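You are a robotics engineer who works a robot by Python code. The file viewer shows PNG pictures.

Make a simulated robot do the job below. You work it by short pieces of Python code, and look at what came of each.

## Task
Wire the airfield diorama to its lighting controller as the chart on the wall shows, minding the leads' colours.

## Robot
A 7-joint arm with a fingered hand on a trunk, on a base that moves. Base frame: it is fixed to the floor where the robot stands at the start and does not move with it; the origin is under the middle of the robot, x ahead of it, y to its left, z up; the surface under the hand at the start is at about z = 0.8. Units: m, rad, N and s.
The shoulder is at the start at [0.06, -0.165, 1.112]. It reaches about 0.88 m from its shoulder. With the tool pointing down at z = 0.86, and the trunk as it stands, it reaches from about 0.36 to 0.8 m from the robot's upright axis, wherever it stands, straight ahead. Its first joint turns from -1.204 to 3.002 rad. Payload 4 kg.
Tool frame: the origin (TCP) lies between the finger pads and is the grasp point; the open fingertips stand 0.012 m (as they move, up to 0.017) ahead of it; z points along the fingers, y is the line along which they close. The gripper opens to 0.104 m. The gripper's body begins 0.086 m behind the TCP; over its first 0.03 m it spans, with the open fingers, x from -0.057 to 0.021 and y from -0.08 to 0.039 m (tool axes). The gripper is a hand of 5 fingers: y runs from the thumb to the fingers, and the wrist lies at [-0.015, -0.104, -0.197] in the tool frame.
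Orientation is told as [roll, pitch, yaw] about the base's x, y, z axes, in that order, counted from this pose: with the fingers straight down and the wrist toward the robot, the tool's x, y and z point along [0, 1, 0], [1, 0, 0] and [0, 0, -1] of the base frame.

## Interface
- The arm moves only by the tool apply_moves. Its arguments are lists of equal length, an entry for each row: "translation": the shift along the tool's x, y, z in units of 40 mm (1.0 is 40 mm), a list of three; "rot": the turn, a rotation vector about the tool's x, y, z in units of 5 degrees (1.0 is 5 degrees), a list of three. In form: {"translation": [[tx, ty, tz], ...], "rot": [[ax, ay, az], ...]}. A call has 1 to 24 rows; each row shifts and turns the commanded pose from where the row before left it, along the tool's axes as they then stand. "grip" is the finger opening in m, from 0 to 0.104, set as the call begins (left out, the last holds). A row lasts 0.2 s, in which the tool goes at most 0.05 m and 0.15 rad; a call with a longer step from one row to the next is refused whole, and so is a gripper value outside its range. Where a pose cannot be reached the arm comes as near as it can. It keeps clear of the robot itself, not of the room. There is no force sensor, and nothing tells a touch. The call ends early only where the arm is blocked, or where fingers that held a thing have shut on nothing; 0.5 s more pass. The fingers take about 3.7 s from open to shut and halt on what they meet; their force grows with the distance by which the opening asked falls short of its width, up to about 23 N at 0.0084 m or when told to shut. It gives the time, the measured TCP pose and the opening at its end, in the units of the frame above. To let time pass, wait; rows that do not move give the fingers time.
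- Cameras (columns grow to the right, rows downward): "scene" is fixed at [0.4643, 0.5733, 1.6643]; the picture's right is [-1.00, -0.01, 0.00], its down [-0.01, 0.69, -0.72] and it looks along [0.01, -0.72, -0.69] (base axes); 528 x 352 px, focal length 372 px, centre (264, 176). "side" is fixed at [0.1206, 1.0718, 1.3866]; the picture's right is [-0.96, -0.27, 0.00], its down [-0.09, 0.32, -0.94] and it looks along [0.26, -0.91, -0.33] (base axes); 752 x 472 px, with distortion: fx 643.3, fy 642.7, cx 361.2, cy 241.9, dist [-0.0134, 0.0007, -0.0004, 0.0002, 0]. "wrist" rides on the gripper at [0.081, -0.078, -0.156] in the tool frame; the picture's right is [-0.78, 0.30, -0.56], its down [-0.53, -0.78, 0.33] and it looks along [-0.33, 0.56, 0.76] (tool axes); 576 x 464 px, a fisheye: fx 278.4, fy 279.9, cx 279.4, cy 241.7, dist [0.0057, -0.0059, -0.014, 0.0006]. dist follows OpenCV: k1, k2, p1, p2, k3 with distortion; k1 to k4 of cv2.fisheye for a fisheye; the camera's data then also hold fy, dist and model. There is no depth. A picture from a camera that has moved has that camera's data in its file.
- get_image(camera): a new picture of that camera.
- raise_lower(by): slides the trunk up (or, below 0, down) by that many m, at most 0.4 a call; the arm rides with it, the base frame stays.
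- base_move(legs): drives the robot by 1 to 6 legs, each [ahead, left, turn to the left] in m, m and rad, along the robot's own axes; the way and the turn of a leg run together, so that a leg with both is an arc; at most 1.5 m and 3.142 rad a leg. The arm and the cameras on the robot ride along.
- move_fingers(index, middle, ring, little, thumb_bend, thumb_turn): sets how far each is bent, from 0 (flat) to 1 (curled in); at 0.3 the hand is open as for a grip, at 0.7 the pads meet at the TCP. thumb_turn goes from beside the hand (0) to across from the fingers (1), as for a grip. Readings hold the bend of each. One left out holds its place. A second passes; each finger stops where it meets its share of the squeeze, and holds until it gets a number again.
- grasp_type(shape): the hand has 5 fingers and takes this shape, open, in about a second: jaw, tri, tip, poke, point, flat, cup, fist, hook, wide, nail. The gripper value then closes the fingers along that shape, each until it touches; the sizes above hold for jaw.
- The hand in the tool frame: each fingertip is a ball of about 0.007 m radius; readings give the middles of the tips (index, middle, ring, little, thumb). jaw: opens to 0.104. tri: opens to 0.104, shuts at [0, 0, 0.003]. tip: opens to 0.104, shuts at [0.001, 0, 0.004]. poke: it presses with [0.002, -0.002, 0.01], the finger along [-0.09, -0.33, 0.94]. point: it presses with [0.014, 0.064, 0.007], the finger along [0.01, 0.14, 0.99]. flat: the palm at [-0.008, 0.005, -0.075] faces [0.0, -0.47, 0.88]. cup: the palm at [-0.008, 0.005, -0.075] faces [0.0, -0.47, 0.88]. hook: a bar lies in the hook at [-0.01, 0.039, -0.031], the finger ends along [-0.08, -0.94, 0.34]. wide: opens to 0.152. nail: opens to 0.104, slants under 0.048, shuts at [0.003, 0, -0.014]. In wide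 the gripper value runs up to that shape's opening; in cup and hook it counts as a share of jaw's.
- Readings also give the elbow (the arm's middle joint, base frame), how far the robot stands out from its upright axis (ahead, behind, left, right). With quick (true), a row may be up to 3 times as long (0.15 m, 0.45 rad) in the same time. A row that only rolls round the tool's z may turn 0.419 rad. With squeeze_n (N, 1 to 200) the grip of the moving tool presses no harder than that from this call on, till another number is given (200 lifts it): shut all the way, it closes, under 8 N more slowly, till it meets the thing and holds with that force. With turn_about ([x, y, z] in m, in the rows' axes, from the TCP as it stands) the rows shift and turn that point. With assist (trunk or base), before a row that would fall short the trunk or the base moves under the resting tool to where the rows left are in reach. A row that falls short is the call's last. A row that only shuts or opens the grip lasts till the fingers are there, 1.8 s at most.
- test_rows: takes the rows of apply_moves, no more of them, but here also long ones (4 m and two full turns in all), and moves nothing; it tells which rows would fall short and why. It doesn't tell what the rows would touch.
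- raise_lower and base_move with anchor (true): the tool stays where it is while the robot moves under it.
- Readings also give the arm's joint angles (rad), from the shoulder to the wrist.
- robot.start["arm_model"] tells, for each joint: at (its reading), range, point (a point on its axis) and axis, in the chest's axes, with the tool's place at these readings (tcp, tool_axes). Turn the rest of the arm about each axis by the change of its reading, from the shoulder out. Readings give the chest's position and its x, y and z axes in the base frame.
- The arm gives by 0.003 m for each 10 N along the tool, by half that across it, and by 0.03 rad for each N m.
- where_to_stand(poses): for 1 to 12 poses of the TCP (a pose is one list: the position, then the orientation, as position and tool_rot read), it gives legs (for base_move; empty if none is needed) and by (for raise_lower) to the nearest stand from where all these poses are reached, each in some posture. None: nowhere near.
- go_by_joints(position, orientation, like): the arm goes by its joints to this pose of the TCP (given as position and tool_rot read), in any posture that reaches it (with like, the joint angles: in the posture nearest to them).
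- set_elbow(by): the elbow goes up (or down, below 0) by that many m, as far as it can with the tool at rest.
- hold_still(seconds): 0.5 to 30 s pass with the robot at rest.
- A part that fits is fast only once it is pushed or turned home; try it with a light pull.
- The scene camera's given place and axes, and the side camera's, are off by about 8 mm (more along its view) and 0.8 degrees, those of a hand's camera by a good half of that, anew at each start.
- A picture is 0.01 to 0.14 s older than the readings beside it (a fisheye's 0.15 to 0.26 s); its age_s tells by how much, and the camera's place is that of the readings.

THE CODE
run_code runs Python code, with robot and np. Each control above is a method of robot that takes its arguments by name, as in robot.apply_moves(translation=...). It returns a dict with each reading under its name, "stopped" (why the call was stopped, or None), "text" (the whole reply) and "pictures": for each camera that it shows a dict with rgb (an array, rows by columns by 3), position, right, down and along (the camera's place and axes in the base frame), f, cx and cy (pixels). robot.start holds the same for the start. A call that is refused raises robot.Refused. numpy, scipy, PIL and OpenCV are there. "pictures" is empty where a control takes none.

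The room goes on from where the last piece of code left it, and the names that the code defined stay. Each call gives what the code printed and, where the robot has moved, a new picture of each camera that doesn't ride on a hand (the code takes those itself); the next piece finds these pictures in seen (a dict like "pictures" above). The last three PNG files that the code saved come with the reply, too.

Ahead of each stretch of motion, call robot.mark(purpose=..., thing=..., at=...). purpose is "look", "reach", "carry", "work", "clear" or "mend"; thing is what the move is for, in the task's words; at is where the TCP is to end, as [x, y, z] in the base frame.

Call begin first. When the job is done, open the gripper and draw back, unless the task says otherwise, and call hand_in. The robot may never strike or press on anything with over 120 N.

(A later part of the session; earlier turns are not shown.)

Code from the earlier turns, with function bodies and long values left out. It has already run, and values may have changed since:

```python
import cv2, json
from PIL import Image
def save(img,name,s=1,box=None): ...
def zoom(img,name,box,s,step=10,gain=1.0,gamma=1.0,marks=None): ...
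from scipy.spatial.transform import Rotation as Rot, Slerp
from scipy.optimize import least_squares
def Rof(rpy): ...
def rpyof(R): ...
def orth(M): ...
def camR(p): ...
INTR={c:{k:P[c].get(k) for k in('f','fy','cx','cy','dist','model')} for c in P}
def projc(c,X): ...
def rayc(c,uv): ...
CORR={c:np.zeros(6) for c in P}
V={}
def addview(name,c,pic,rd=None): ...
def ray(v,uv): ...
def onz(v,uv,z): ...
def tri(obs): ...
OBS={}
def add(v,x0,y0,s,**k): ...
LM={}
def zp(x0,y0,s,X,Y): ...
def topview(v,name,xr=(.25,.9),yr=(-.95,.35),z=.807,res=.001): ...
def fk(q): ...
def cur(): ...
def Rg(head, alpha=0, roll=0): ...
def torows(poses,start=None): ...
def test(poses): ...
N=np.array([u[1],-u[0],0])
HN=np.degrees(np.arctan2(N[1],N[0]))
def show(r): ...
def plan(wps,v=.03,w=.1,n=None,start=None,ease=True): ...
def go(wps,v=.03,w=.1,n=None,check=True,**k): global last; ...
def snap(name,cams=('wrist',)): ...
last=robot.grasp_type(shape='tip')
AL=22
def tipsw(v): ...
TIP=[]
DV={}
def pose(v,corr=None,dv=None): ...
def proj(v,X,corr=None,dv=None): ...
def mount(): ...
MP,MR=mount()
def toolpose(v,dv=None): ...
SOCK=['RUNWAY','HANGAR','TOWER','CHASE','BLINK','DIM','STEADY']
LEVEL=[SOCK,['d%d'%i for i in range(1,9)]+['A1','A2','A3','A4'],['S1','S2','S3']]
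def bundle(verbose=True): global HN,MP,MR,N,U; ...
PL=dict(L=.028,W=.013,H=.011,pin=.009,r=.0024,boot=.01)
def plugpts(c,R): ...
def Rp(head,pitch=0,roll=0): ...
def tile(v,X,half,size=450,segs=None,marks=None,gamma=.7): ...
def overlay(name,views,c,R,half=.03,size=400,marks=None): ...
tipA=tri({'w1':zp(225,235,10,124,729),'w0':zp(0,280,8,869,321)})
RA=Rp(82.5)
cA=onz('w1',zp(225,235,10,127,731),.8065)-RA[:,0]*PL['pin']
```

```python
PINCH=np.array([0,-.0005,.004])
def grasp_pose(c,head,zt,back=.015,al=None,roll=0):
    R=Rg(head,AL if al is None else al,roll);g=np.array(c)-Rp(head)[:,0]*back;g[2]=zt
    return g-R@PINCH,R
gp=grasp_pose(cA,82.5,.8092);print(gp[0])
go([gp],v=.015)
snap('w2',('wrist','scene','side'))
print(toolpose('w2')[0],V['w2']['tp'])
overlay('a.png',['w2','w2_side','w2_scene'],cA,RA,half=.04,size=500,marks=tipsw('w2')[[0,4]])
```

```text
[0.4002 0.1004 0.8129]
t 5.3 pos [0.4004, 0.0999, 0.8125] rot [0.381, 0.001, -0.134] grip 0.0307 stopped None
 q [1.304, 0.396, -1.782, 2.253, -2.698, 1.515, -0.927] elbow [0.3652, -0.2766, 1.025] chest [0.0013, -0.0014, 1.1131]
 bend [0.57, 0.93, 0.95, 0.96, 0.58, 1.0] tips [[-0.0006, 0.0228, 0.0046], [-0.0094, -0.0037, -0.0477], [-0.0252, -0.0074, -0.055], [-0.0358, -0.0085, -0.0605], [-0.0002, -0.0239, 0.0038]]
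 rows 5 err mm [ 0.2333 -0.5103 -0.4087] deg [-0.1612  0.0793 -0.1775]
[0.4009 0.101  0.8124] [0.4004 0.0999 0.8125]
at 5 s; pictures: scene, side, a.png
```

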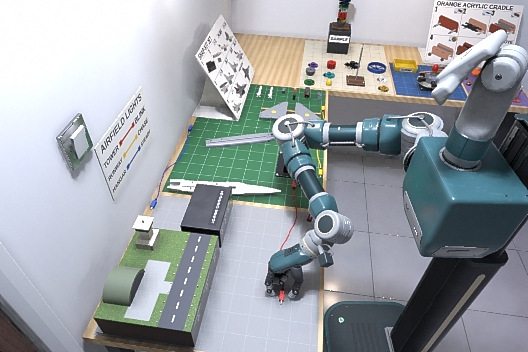

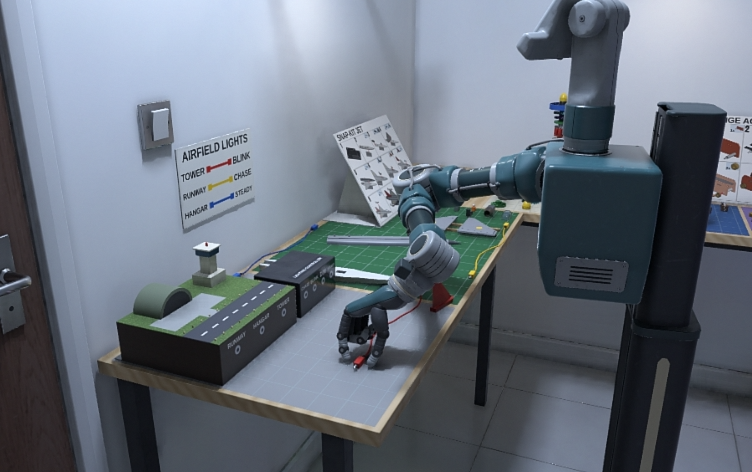

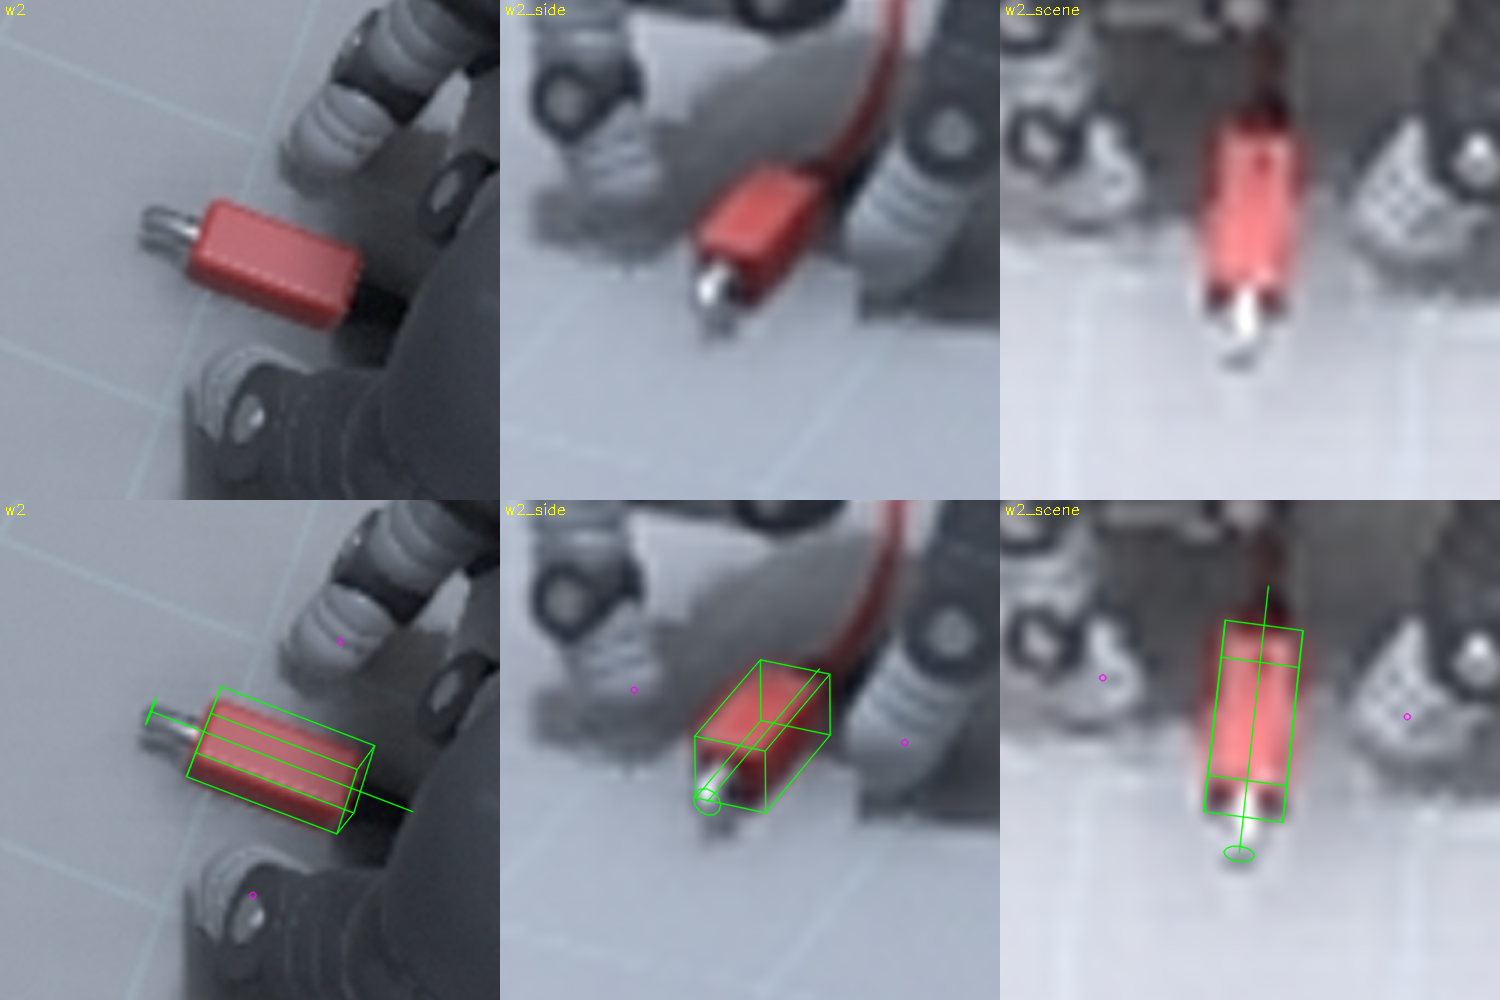

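```python
from scipy.ndimage import gaussian_filter, map_coordinates
from scipy.optimize import minimize
def raysw(v,uv):
    K=INTR[V[v]['c']];p,R=pose(v);fy=K['fy'] or K['f']
    x=(uv[:,0]-K['cx'])/K['f'];y=(uv[:,1]-K['cy'])/fy
    if K['model']=='fisheye':
        td=np.hypot(x,y)+1e-12;th=td.copy();k=K['dist']
        for i in range(12): th=td/(1+k[0]*th**2+k[1]*th**4+k[2]*th**6+k[3]*th**8)
        d=np.c_[x/td*np.sin(th),y/td*np.sin(th),np.cos(th)]
    else:
        if K['dist'] is not None: x,y=cv2.undistortPoints(np.c_[x,y][:,None],np.eye(3),K['dist'])[:,0].T
        d=np.c_[x,y,np.ones_like(x)]
    return p,d@R.T
Z=np.array([0,0,1.])
def detect(v,n,srch=4):
    X=LM[n];p,R=pose(v);c=proj(v,X)[0];dist=np.linalg.norm(X-p);sock=n in SOCK
    nn=-N if sock else Z
    if (p-X)@nn/dist<.13 or (X-p)@R[:,2]/dist<.5: return None
    h=int(.013/dist*300)+2;H,Wd=V[v]['rgb'].shape[:2]
    if not(h<c[0]<Wd-h and h<c[1]<H-h): return None
    g=np.arange(-h,h+.01,.25);gx,gy=np.meshgrid(g,g);uv=np.c_[gx.ravel(),gy.ravel()]+c
    p,d=raysw(v,uv);Q=p+d*(((X-p)@nn)/(d@nn))[:,None]-X
    if sock:
        r=np.linalg.norm(Q,axis=1);T=((r<.0075)&(r>.003))*1.-(r<=.003)*.3;M=r<.0105
    else:
        T=((abs(Q@U)<.0082)&(abs(Q@N)<.0018))*1.;M=(abs(Q@U)<.013)&(abs(Q@N)<.008)
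    T=gaussian_filter(T.reshape(gx.shape),3)[::2,::2];M=cv2.dilate(M.reshape(gx.shape).astype(np.uint8),np.ones((5,5)))[::2,::2]>0
    px=gx[::2,::2][M]+c[0];py=gy[::2,::2][M]+c[1];t=T[M];t=t-t.mean();t/=np.linalg.norm(t)
    G=V[v]['rgb'].astype(float).mean(2)
    def f(s):
        a=map_coordinates(G,[py+s[1],px+s[0]],order=1);a=a-a.mean();return -(a@t)/(np.linalg.norm(a)+1e-9)
    s0=min([(i,j) for i in range(-srch,srch+1) for j in range(-srch,srch+1)],key=f)
    r=minimize(f,s0,method='Nelder-Mead',options=dict(xatol=.02,initial_simplex=np.array(s0)+np.array([[0,0],[.5,0],[0,.5]])))
    return c+r.x,-r.fun
def localize(v,thr=.85,verbose=True):
    got=[]
    for n in SOCK+['d%d'%i for i in range(1,9)]:
        r=detect(v,n)
        if r is not None and r[1]>thr: OBS[n][v]=r[0];got.append((n,round(r[1],2)))
    ns=[n for n in OBS if v in OBS[n] and n in LM];sv=np.r_[[.0006]*3,[.002]*3]
    def f(e):
        dv={v:e};p,R=toolpose(v,dv)
        r=[e/sv,np.r_[p-V[v]['tp'],Rot.from_matrix(R@V[v]['tR'].T).as_rotvec()]/sv]
        if ns: r.append(((proj(v,np.array([LM[n] for n in ns]),None,dv)-np.array([OBS[n][v] for n in ns]))/.25).ravel())
        return np.concatenate(r)
    s=least_squares(f,np.zeros(6),loss='soft_l1',f_scale=2,x_scale=.001);DV[v]=s.x
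    if verbose: print(v,got,'\n dv',s.x*1e3,'res px',(s.fun[12:]*.25).round(1),'\n tool',toolpose(v)[0],'read',V[v]['tp'])
for v in['w0','w1','w2']: localize(v)
bundle(False)
overlay('a.png',['w2','w1','w0','w2_side'],cA,RA,half=.025,size=400)
zoom(V['w2']['rgb'],'b.png',(0,0,576,464),2,step=50,gamma=.7)
```

```text
w0 [('RUNWAY', np.float64(0.96)), ('HANGAR', np.float64(0.96)), ('TOWER', np.float64(0.96)), ('CHASE', np.float64(0.97)), ('BLINK', np.float64(0.97)), ('DIM', np.float64(0.94)), ('d1', np.float64(0.99)), ('d2', np.float64(0.99)), ('d3', np.float64(0.99)), ('d4', np.float64(0.99)), ('d5', np.float64(0.99)), ('d6', np.float64(0.99)), ('d7', np.float64(0.99)), ('d8', np.float64(0.99))] 
 dv [-0.1466 -0.0657 -0.2782  0.1739  0.5747  0.7304] res px [-0.1  0.1 -0.1  0.1  0.1 -0.1 -0.1 -0.1 -0.1  0.2 -0.1  0.1  0.2 -0.1  0.2  0.   0.  -0.2 -0.  -0.1  0.1 -0.  -0.1 -0.1  0.   0.  -0.2 -0.1 -0.  -0.  -0.
  0.   0.1  0.  -0.2  0.1  0.1  0.2  0.1  0.2  0.  -0.1  0.   0.  -0.   0.   0.   0.1 -0.1 -0.2 -0.  -0.1  0.1 -0.1 -0.1  0.   0.  -0.1 -0.  -0.1  0.   0.1
  0.   0.   0.  -0.   0.1  0.1  0.2 -0.1] 
 tool [0.4525 0.0213 1.1378] read [0.4522 0.0205 1.1377]
w1 [('RUNWAY', np.float64(0.97)), ('HANGAR', np.float64(0.96)), ('TOWER', np.float64(0.97)), ('CHASE', np.float64(0.96)), ('BLINK', np.float64(0.96)), ('DIM', np.float64(0.97)), ('STEADY', np.float64(0.92)), ('d1', np.float64(0.99)), ('d2', np.float64(0.99)), ('d3', np.float64(0.99)), ('d4', np.float64(0.99)), ('d5', np.float64(0.99)), ('d6', np.float64(0.99)), ('d7', np.float64(0.99)), ('d8', np.float64(0.99))] 
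 dv [ 0.1714 -0.0493 -0.1116  0.2182 -0.1196 -0.7403] res px [-0.   0.2  0.1  0.1  0.   0.2  0.2  0.2  0.2 -0.1 -0.1 -0.1  0.  -0.1  0.2 -0.1 -0.1  0.   0.1  0.  -0.2  0.  -0.   0.  -0.2 -0.1 -0.1  0.  -0.2  0.   0.2
 -0.1  0.2  0.2  0.1  0.1 -0.4  0.1  0.2  0.2  0.2 -0.1  0.  -0.1  0.  -0.2 -0.  -0.1 -0.  -0.2 -0.1 -0.2 -0.  -0.1 -0.1  0.2 -0.1  0. ] 
 tool [0.4036 0.102  0.867 ] read [0.4038 0.1024 0.8669]
w2 [('RUNWAY', np.float64(0.97)), ('HANGAR', np.float64(0.96)), ('TOWER', np.float64(0.96)), ('CHASE', np.float64(0.96)), ('BLINK', np.float64(0.96)), ('DIM', np.float64(0.94)), ('STEADY', np.float64(0.9)), ('d1', np.float64(0.98)), ('d2', np.float64(0.98)), ('d3', np.float64(0.98)), ('d4', np.float64(0.99)), ('d5', np.float64(0.99)), ('d6', np.float64(0.99)), ('d7', np.float64(0.99)), ('d8', np.float64(0.98))] 
 dv [ 0.7173 -0.8709  0.9617  0.736  -1.873  -0.3622] res px [ 0.1 -0.2  0.1  0.1  0.2  0.  -0.3 -0.1  0.1  0.  -0.1 -0.1  0.1  0.1  0.1  0.3  0.1 -0.2  0.  -0.1 -0.  -0.2 -0.1  0.  -0.1 -0.1  0.1 -0.1  0.   0. ] 
 tool [0.4016 0.1001 0.8133] read [0.4004 0.0999 0.8125]
RUNWAY [0.5955 0.1825 0.8442] {'side': 0.2, 'w0': 0.2, 'w1': 0.1, 'w2': 0.1}
HANGAR [0.585  0.1031 0.8442] {'side': 0.1, 'w0': 0.1, 'w1': 0.0, 'w2': 0.0}
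TOWER [0.5746 0.0236 0.8442] {'side': 0.2, 'w0': 0.1, 'w1': 0.0, 'w2': 0.1}
CHASE [ 0.5627 -0.0667  0.8442] {'side': 0.2, 'w0': 0.1, 'w1': 0.1, 'w2': 0.1}
BLINK [ 0.5574 -0.1064  0.8442] {'side': 0.1, 'w0': 0.1, 'w1': 0.0, 'w2': 0.1}
DIM [ 0.5521 -0.1462  0.8442] {'side': 0.1, 'w0': 0.0, 'w1': 0.1, 'w2': 0.1}
STEADY [ 0.5472 -0.1866  0.8442] {'side': 0.1, 'w1': 0.1, 'w2': 0.0}
{'scene': array([ 0.0011,  0.0028, -0.0097,  0.0053,  0.023 , -0.0112]), 'side': array([-0.0014, -0.0007,  0.001 , -0.0004,  0.0022,  0.0065]), 'wrist': array([ 0.0018,  0.0021,  0.0005, -0.0037, -0.008 ,  0.0053])}
{'w0': array([-0.1554, -0.1131, -0.2591, -0.0365,  0.7789,  0.8001]), 'w1': array([-0.2156,  0.1834, -0.5132, -0.0808,  0.8087, -0.7569]), 'w2': array([ 0.1171, -0.6454,  0.4158,  0.5238, -1.1074, -0.3672])}
-7.483835360214984 [0.5666 0.5666 0.5666 0.5666 0.5665 0.5664 0.5668] [ 0.2585  0.1784  0.0983  0.0071 -0.0329 -0.073  -0.1137]
tips [('w0', 0, array([-0.1,  1. ])), ('w0', 1, array([-1. , -1.1])), ('w0', 2, array([-0.8,  1.2])), ('w0', 4, array([ 0.8, -1.3])), ('w1', 0, array([0.8, 0.6])), ('w1', 4, array([-0.3, -0.4])), ('w1_side', 0, array([ 0.8, -0.1])), ('w1_side', 4, array([ 0.1, -0.1])), ('w1_scene', 0, array([-0.1,  0.2])), ('w1_scene', 4, array([-0.4,  0.2]))]
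at 5 s; pictures: a.png, b.png
```

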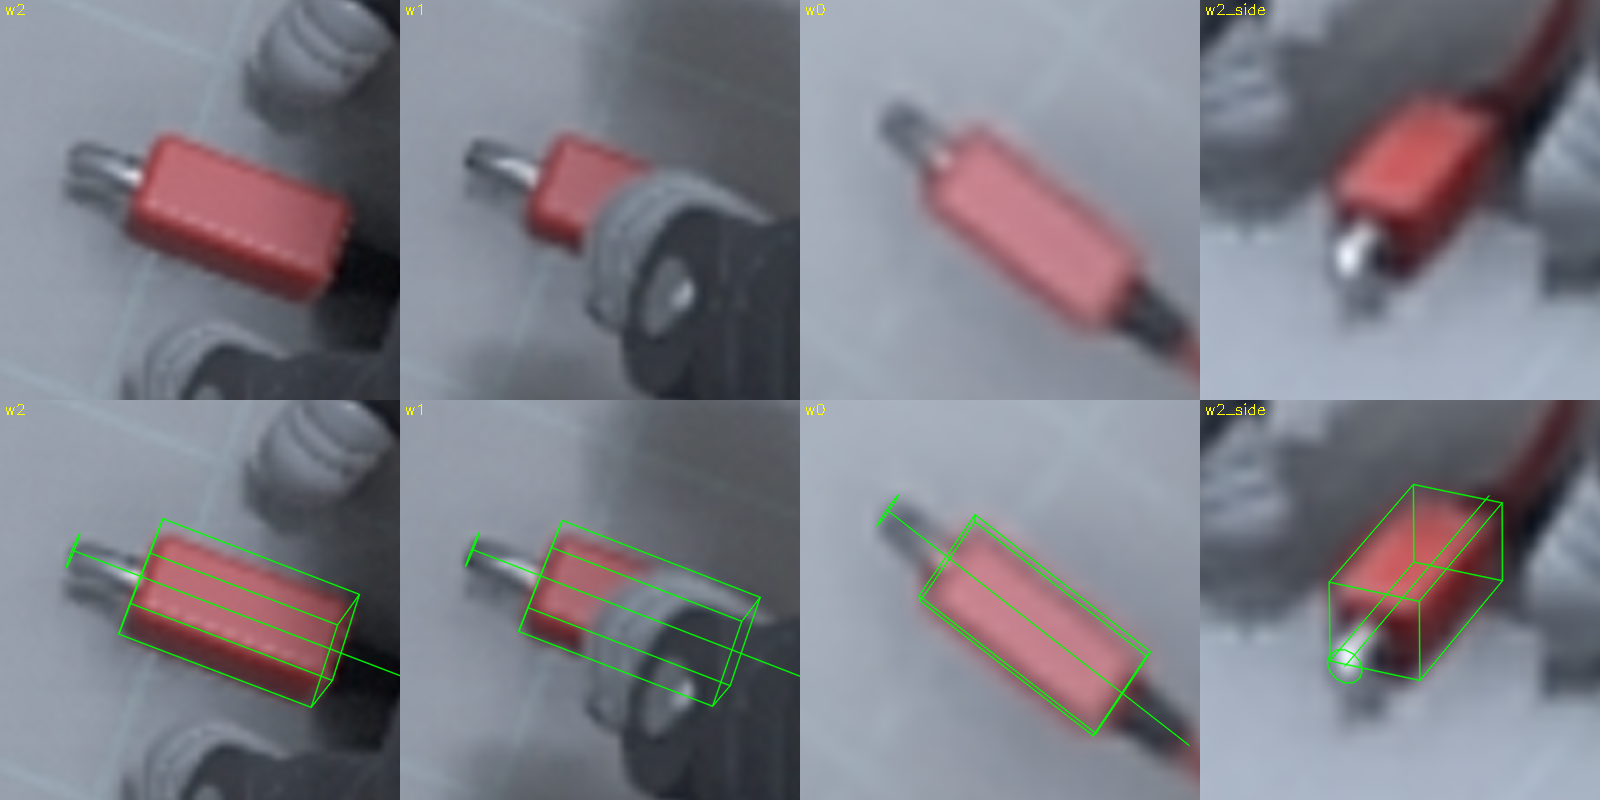

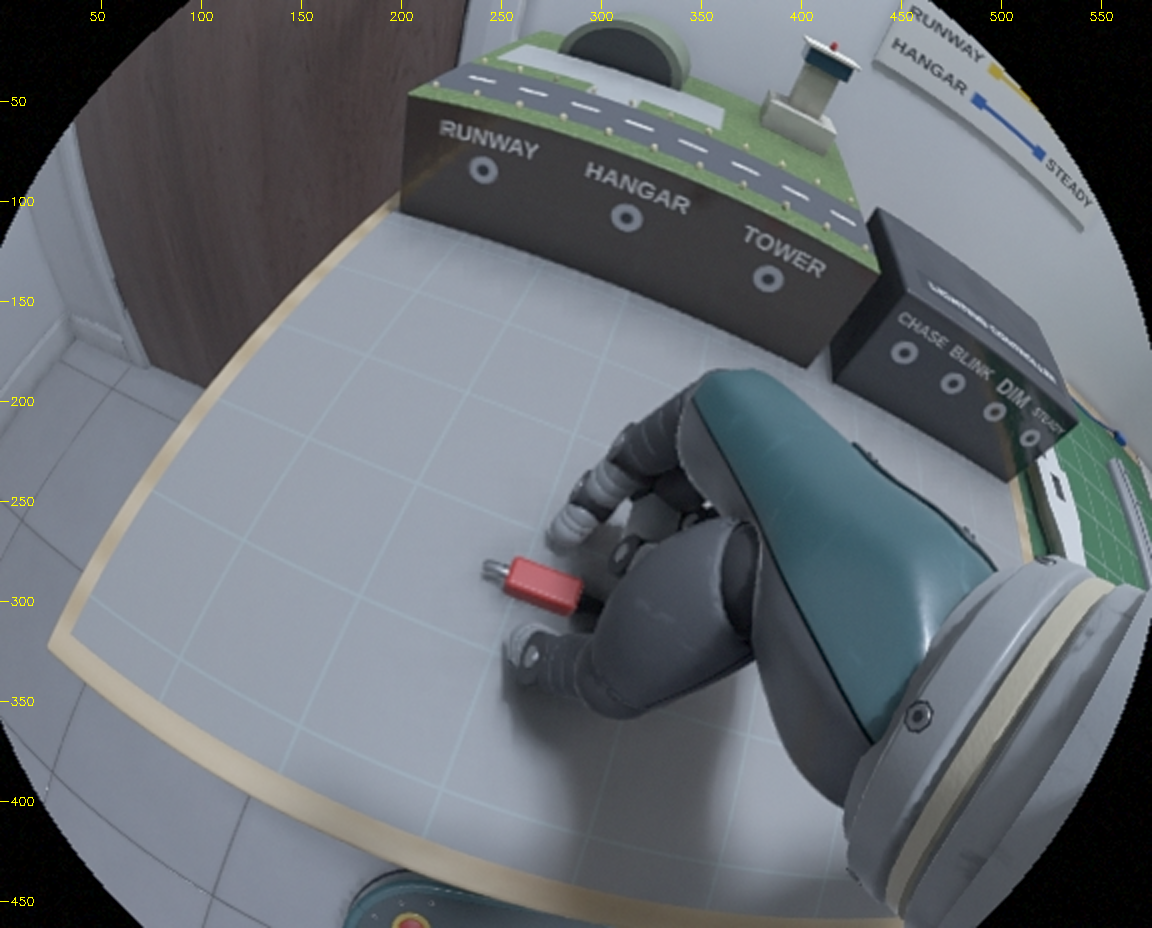

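```python
def rel(dp,n=1,hold=0,dR=None,about=None,**k):
    global last
    p,R=cur();ps=[]
    for i in range(1,n+1):
        Q=np.eye(3) if dR is None else Rot.from_rotvec(np.array(dR)*i/n).as_matrix();a=p if about is None else np.array(about)
        ps.append((a+Q@(p-a)+np.array(dp)*i/n,Q@R))
    T,W=torows(ps);T+=[[0,0,0]]*hold;W+=[[0,0,0]]*hold
    last=robot.apply_moves(translation=T,rot=W,**k);show(last);p2,R2=cur();print(' moved mm',(p2-p)*1e3,'in N,U,Z',np.array([N,U,Z])@(p2-p)*1e3,'deg',np.degrees(Rot.from_matrix(R2@R.T).as_rotvec()))
rel([0,0,-.0012],hold=1,grip=0.0,squeeze_n=15)
snap('w3',('wrist','scene','side'));localize('w3')
PL.update(W=.011,H=.010)
cA=np.array([.4017,.1165,.8055])
overlay('a.png',['w3','w3_side','w3_scene'],cA,RA,half=.035,size=500,marks=tipsw('w3')[[0,4]])
```

```text
t 6.2 pos [0.3999, 0.1001, 0.8124] rot [0.381, 0.001, -0.136] grip 0.011 stopped None
 q [1.304, 0.396, -1.782, 2.253, -2.7, 1.517, -0.925] elbow [0.3652, -0.2766, 1.025] chest [0.001, -0.0015, 1.1131]
 bend [0.67, 0.93, 0.95, 0.96, 0.64, 1.0] tips [[0.001, 0.0101, 0.0041], [-0.0094, -0.0037, -0.0477], [-0.0252, -0.0074, -0.055], [-0.0358, -0.0085, -0.0605], [0.0009, -0.0159, 0.0028]]
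 moved mm [-0.5  0.2 -0.1] in N,U,Z [-0.5218  0.1332 -0.1   ] deg [-0.     -0.     -0.1146]
w3 [('RUNWAY', np.float64(0.96)), ('HANGAR', np.float64(0.96)), ('TOWER', np.float64(0.95)), ('CHASE', np.float64(0.96)), ('BLINK', np.float64(0.96)), ('DIM', np.float64(0.94)), ('STEADY', np.float64(0.9)), ('d1', np.float64(0.98)), ('d2', np.float64(0.98)), ('d3', np.float64(0.99)), ('d4', np.float64(0.99)), ('d5', np.float64(0.99)), ('d6', np.float64(0.98)), ('d7', np.float64(0.99)), ('d8', np.float64(0.99))] 
 dv [ 0.2438  2.0824 -0.2225  2.0399  0.6636  1.8111] res px [ 0.1 -0.  -0.  -0.1  0.1 -0.   0.1  0.  -0.2 -0.2  0.1  0.1 -0.3 -0.1 -0.1  0.   0.1 -0.1 -0.  -0.1 -0.   0.  -0.1 -0.  -0.   0.1 -0.   0.  -0.1  0.2] 
 tool [0.4008 0.1014 0.8126] read [0.3999 0.1001 0.8124]
at 6 s; pictures: scene, side, a.png
```

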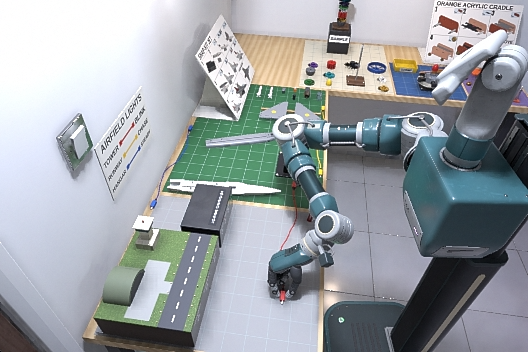

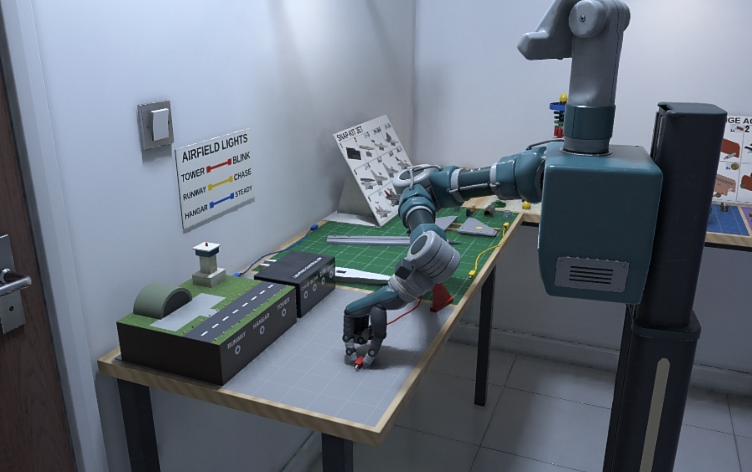

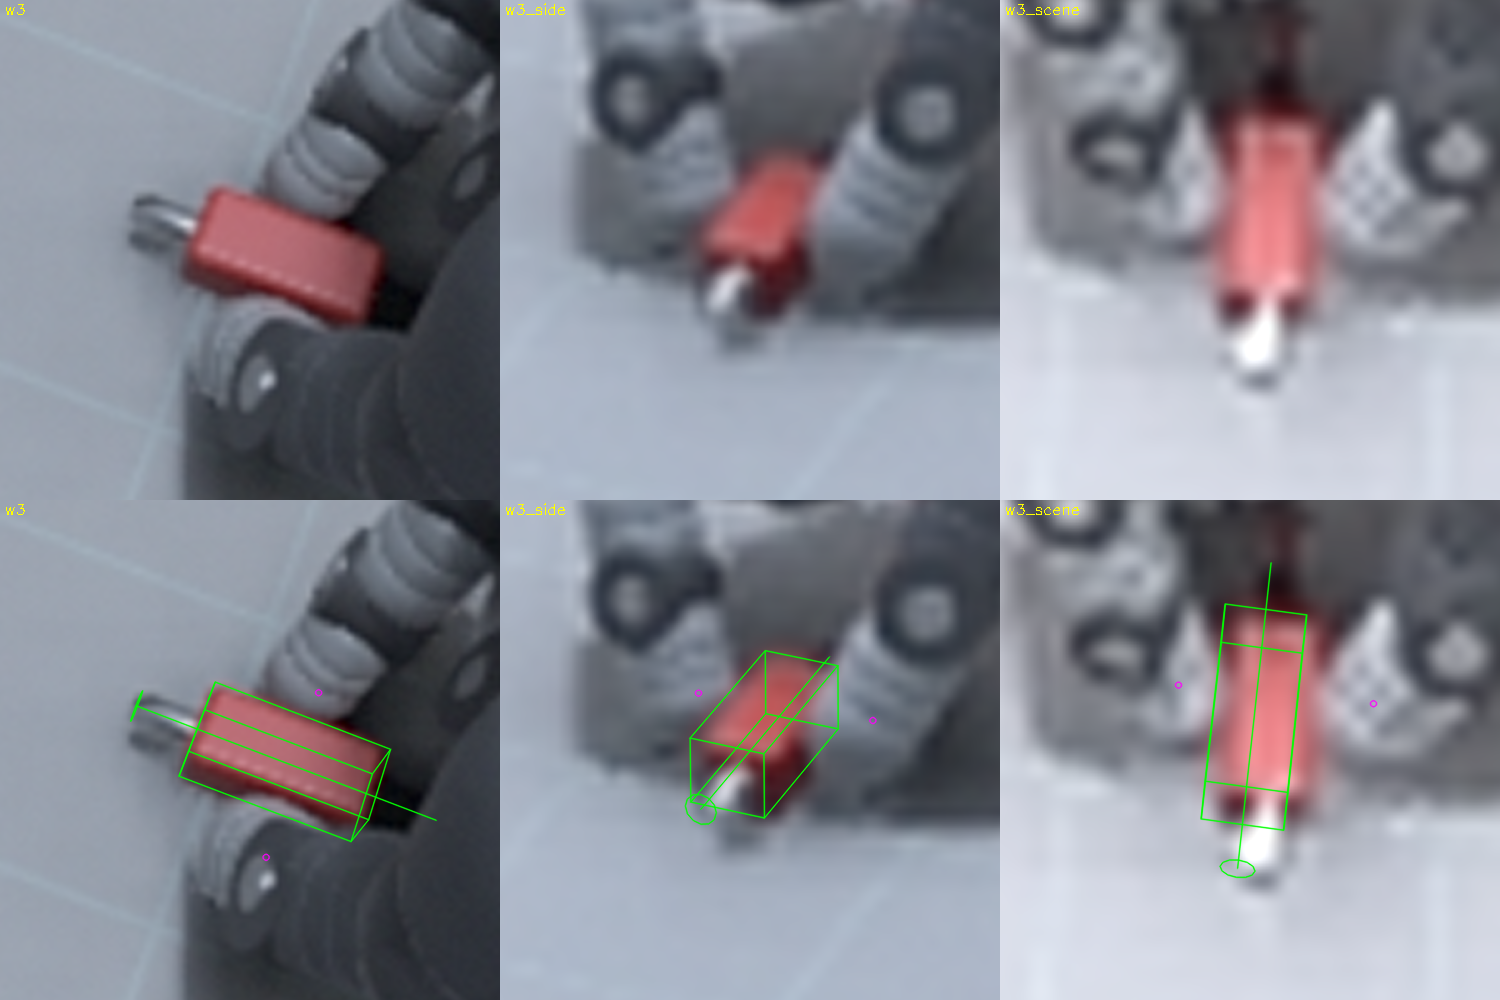

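```python
tp,tR=toolpose('w3');tipT=tR.T@(np.array([.4005,.1255,.8075])-tp);print(tipT)
RI=Rg(HN,AL)
pre=LM['TOWER']-N*.015-RI@tipT
robot.mark(purpose='carry',thing='red lead, first plug, to TOWER',at=(LM['TOWER']+N*.009-RI@tipT).tolist())
p,R=cur()
go([(p+[.002,0,.025],Rg(78,AL)),([.47,.065,.865],Rg(30,AL)),(pre,RI)],v=.02,w=.11)
snap('w4',('wrist','scene','side'));localize('w4')
tp,tR=toolpose('w4');Rk=Rp(HN);ck=tp+tR@tipT-Rk[:,0]*PL['pin']
overlay('a.png',['w4','w4_side','w4_scene'],ck,Rk,half=.04,size=500,marks=[LM['TOWER']])
zoom(V['w4']['rgb'],'b.png',(0,0,576,464),2,step=50,gamma=.7)
```

```text
[ 0.0202 -0.0036  0.0136]
t 10.3 pos [0.5367, 0.0264, 0.8454] rot [0.38, 0.003, -1.701] grip 0.0083 stopped None
 q [1.511, 0.065, -1.756, 1.494, -1.957, 2.033, 0.08] elbow [0.4011, -0.1699, 1.0854] chest [0.0035, -0.0016, 1.1118]
 bend [0.69, 1.0, 1.0, 1.0, 0.65, 1.0] tips [[0.0004, 0.0075, 0.0039], [-0.0095, -0.0017, -0.0589], [-0.0251, -0.0052, -0.0653], [-0.0376, -0.006, -0.0693], [-0.0006, -0.014, 0.0034]]
 rows 18 err mm [ 1.0828  1.2665 -3.8037] deg [0.2    0.2033 0.0241]
w4 [('d3', np.float64(0.99)), ('d4', np.float64(0.99)), ('d5', np.float64(0.99)), ('d6', np.float64(0.99)), ('d7', np.float64(0.99)), ('d8', np.float64(0.99))] 
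 dv [-0.1056  0.6416  0.405  -1.5243 -1.4861 -0.2946] res px [-0.  -0.  -0.2 -0.   0.1  0.4 -0.1 -0.1  0.1  0.   0.1 -0.1] 
 tool [0.5363 0.0272 0.8457] read [0.5367 0.0264 0.8454]
at 10 s; pictures: scene, side, a.png, b.png
```

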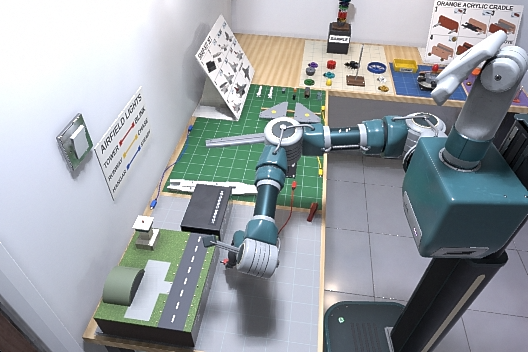

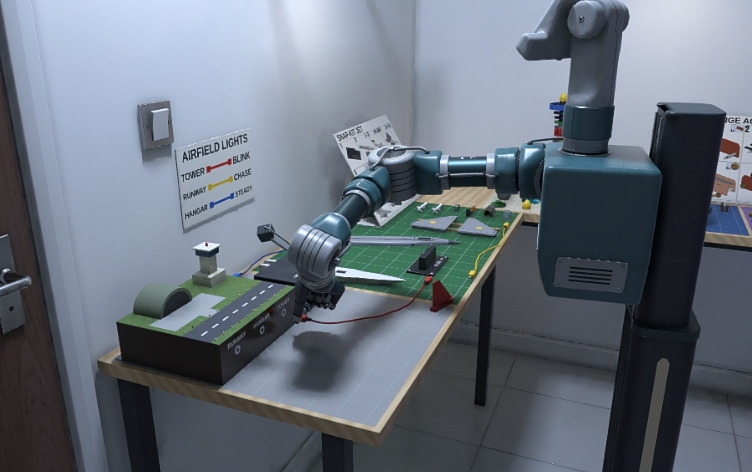

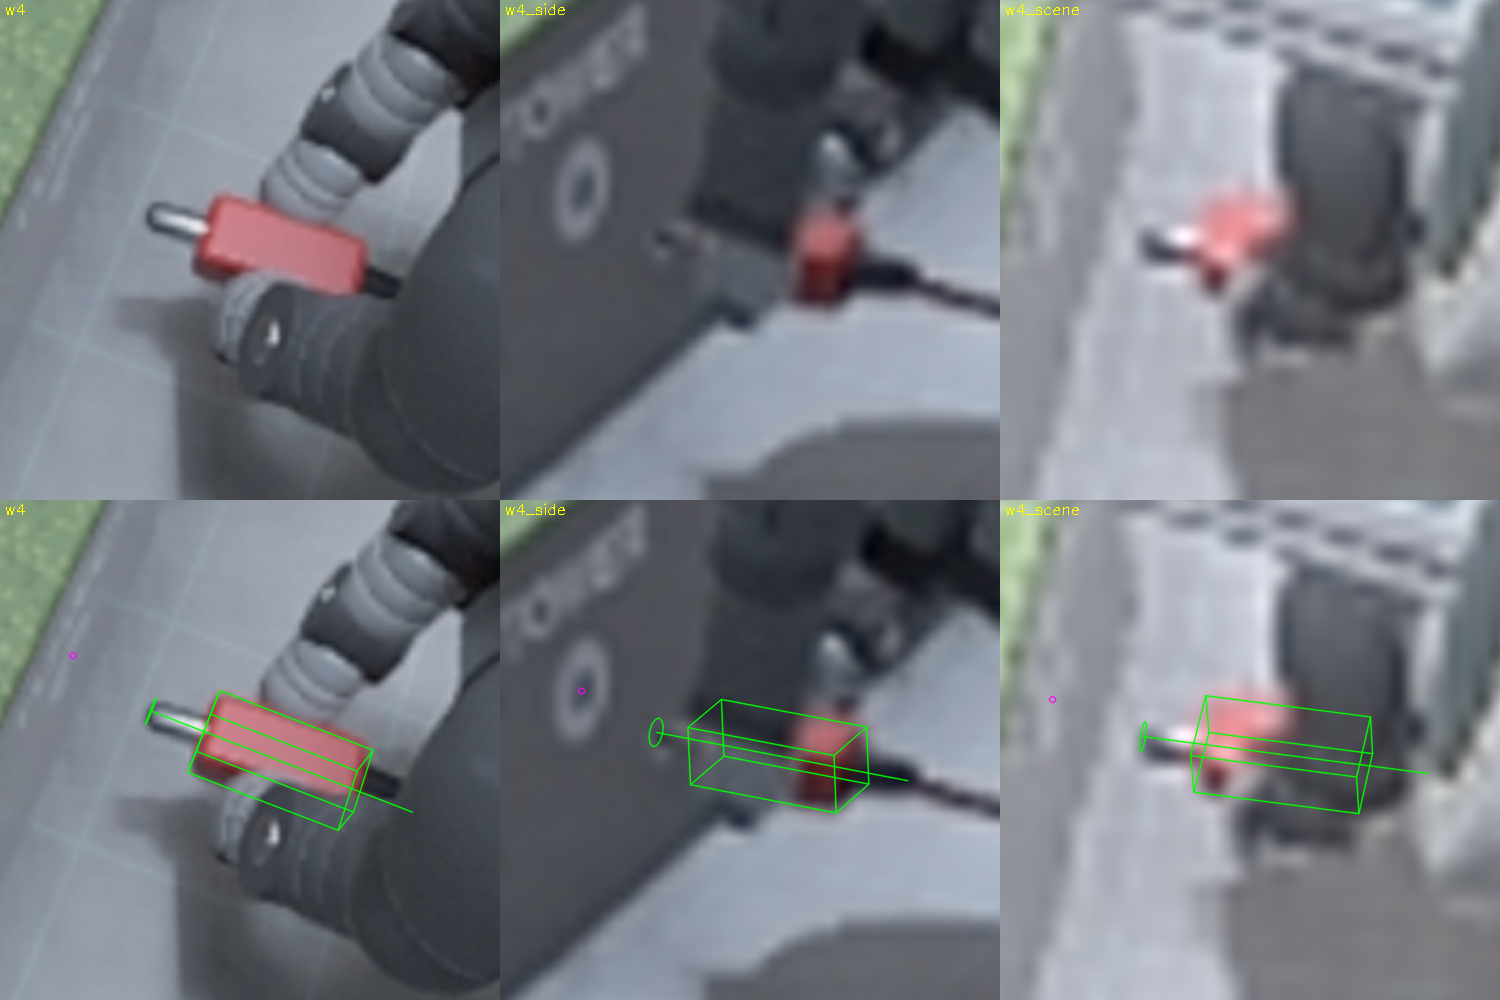

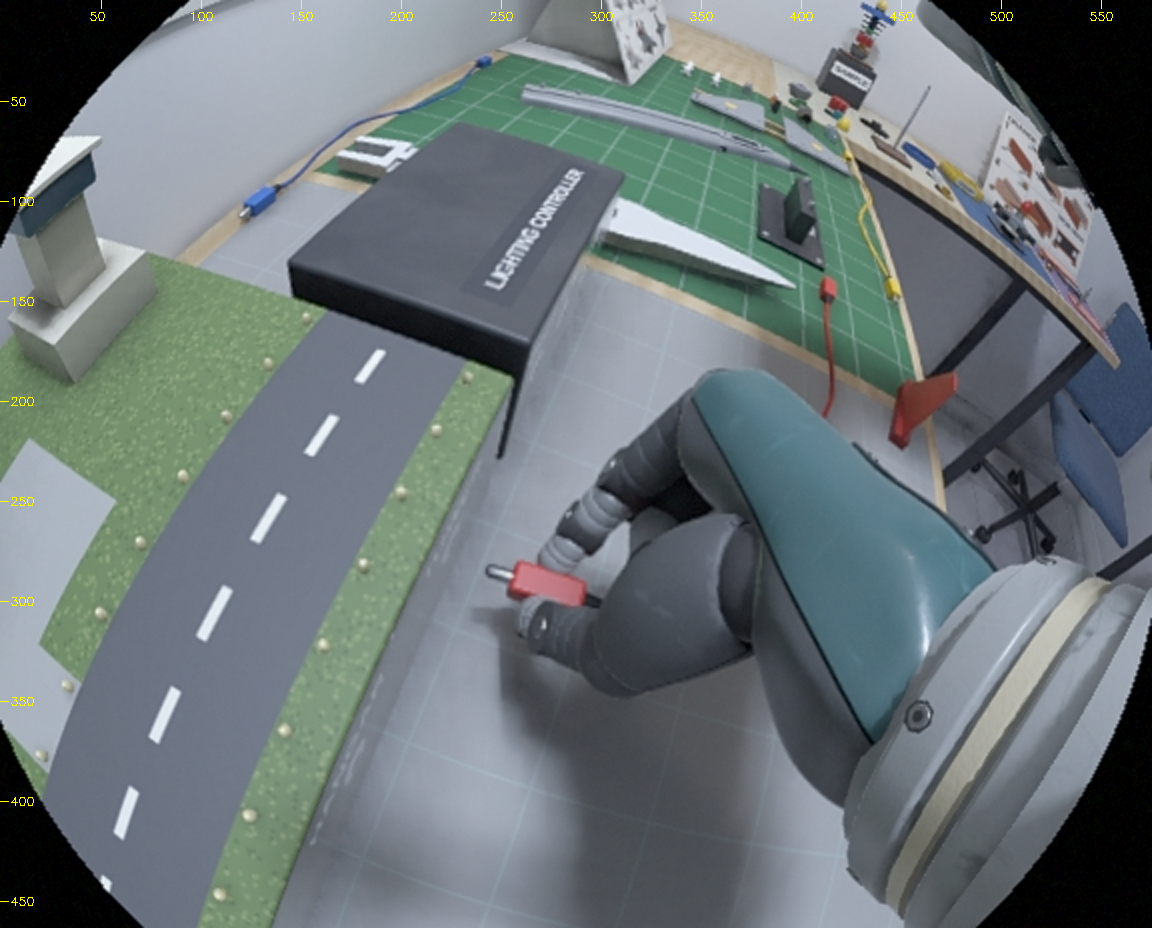

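```python
def sheet(v,names,name,half=10,s=12,cols=5):
    ts=[];org={}
    for n in names:
        c=proj(v,LM[n] if isinstance(n,str) else n)[0];x0,y0=int(round(c[0]))-half,int(round(c[1]))-half
        M=np.array([[s,0,(.5-x0)*s-.5],[0,s,(.5-y0)*s-.5]],float)
        im=cv2.warpAffine((V[v]['rgb']/255.).astype(np.float32)**.7,M,(2*half*s,2*half*s),flags=cv2.INTER_CUBIC);im=(np.clip(im,0,1)*255).astype(np.uint8)
        cv2.drawMarker(im,tuple(int(t) for t in M@np.r_[c,1]),(255,0,255),cv2.MARKER_CROSS,7,1);cv2.putText(im,str(n),(3,12),0,.45,(255,255,0),1)
        org[str(n)]=(x0,y0,(len(ts)%cols)*2*half*s,(len(ts)//cols)*2*half*s,s);ts.append(im)
    while len(ts)%cols: ts.append(np.zeros_like(ts[0]))
    Image.fromarray(np.vstack([np.hstack(ts[i:i+cols]) for i in range(0,len(ts),cols)])).save(name);return org
def addsheet(v,org,**k):
    for n,(X,Y) in k.items():
        x0,y0,ox,oy,s=org[n];OBS.setdefault(n,{})[v]=zp(x0,y0,s,X-ox,Y-oy)
org4=sheet('w4',['CTF_L','CTB_L','CTF_R','DTF_R','A3','A4','nose','S1','S2','S3','CBF_L','gnose','emb'],'a.png')
zoom(V['w4']['rgb'],'b.png',(210,255,310,320),14,gamma=.8)
def tile2(v,X,half,size):
    c=proj(v,X)[0];return c
zoom(V['w4_side']['rgb'],'c.png',(275,300,325,332),28,step=5,gamma=.6)
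```

```text
at 10 s; pictures: a.png, b.png, c.png
```

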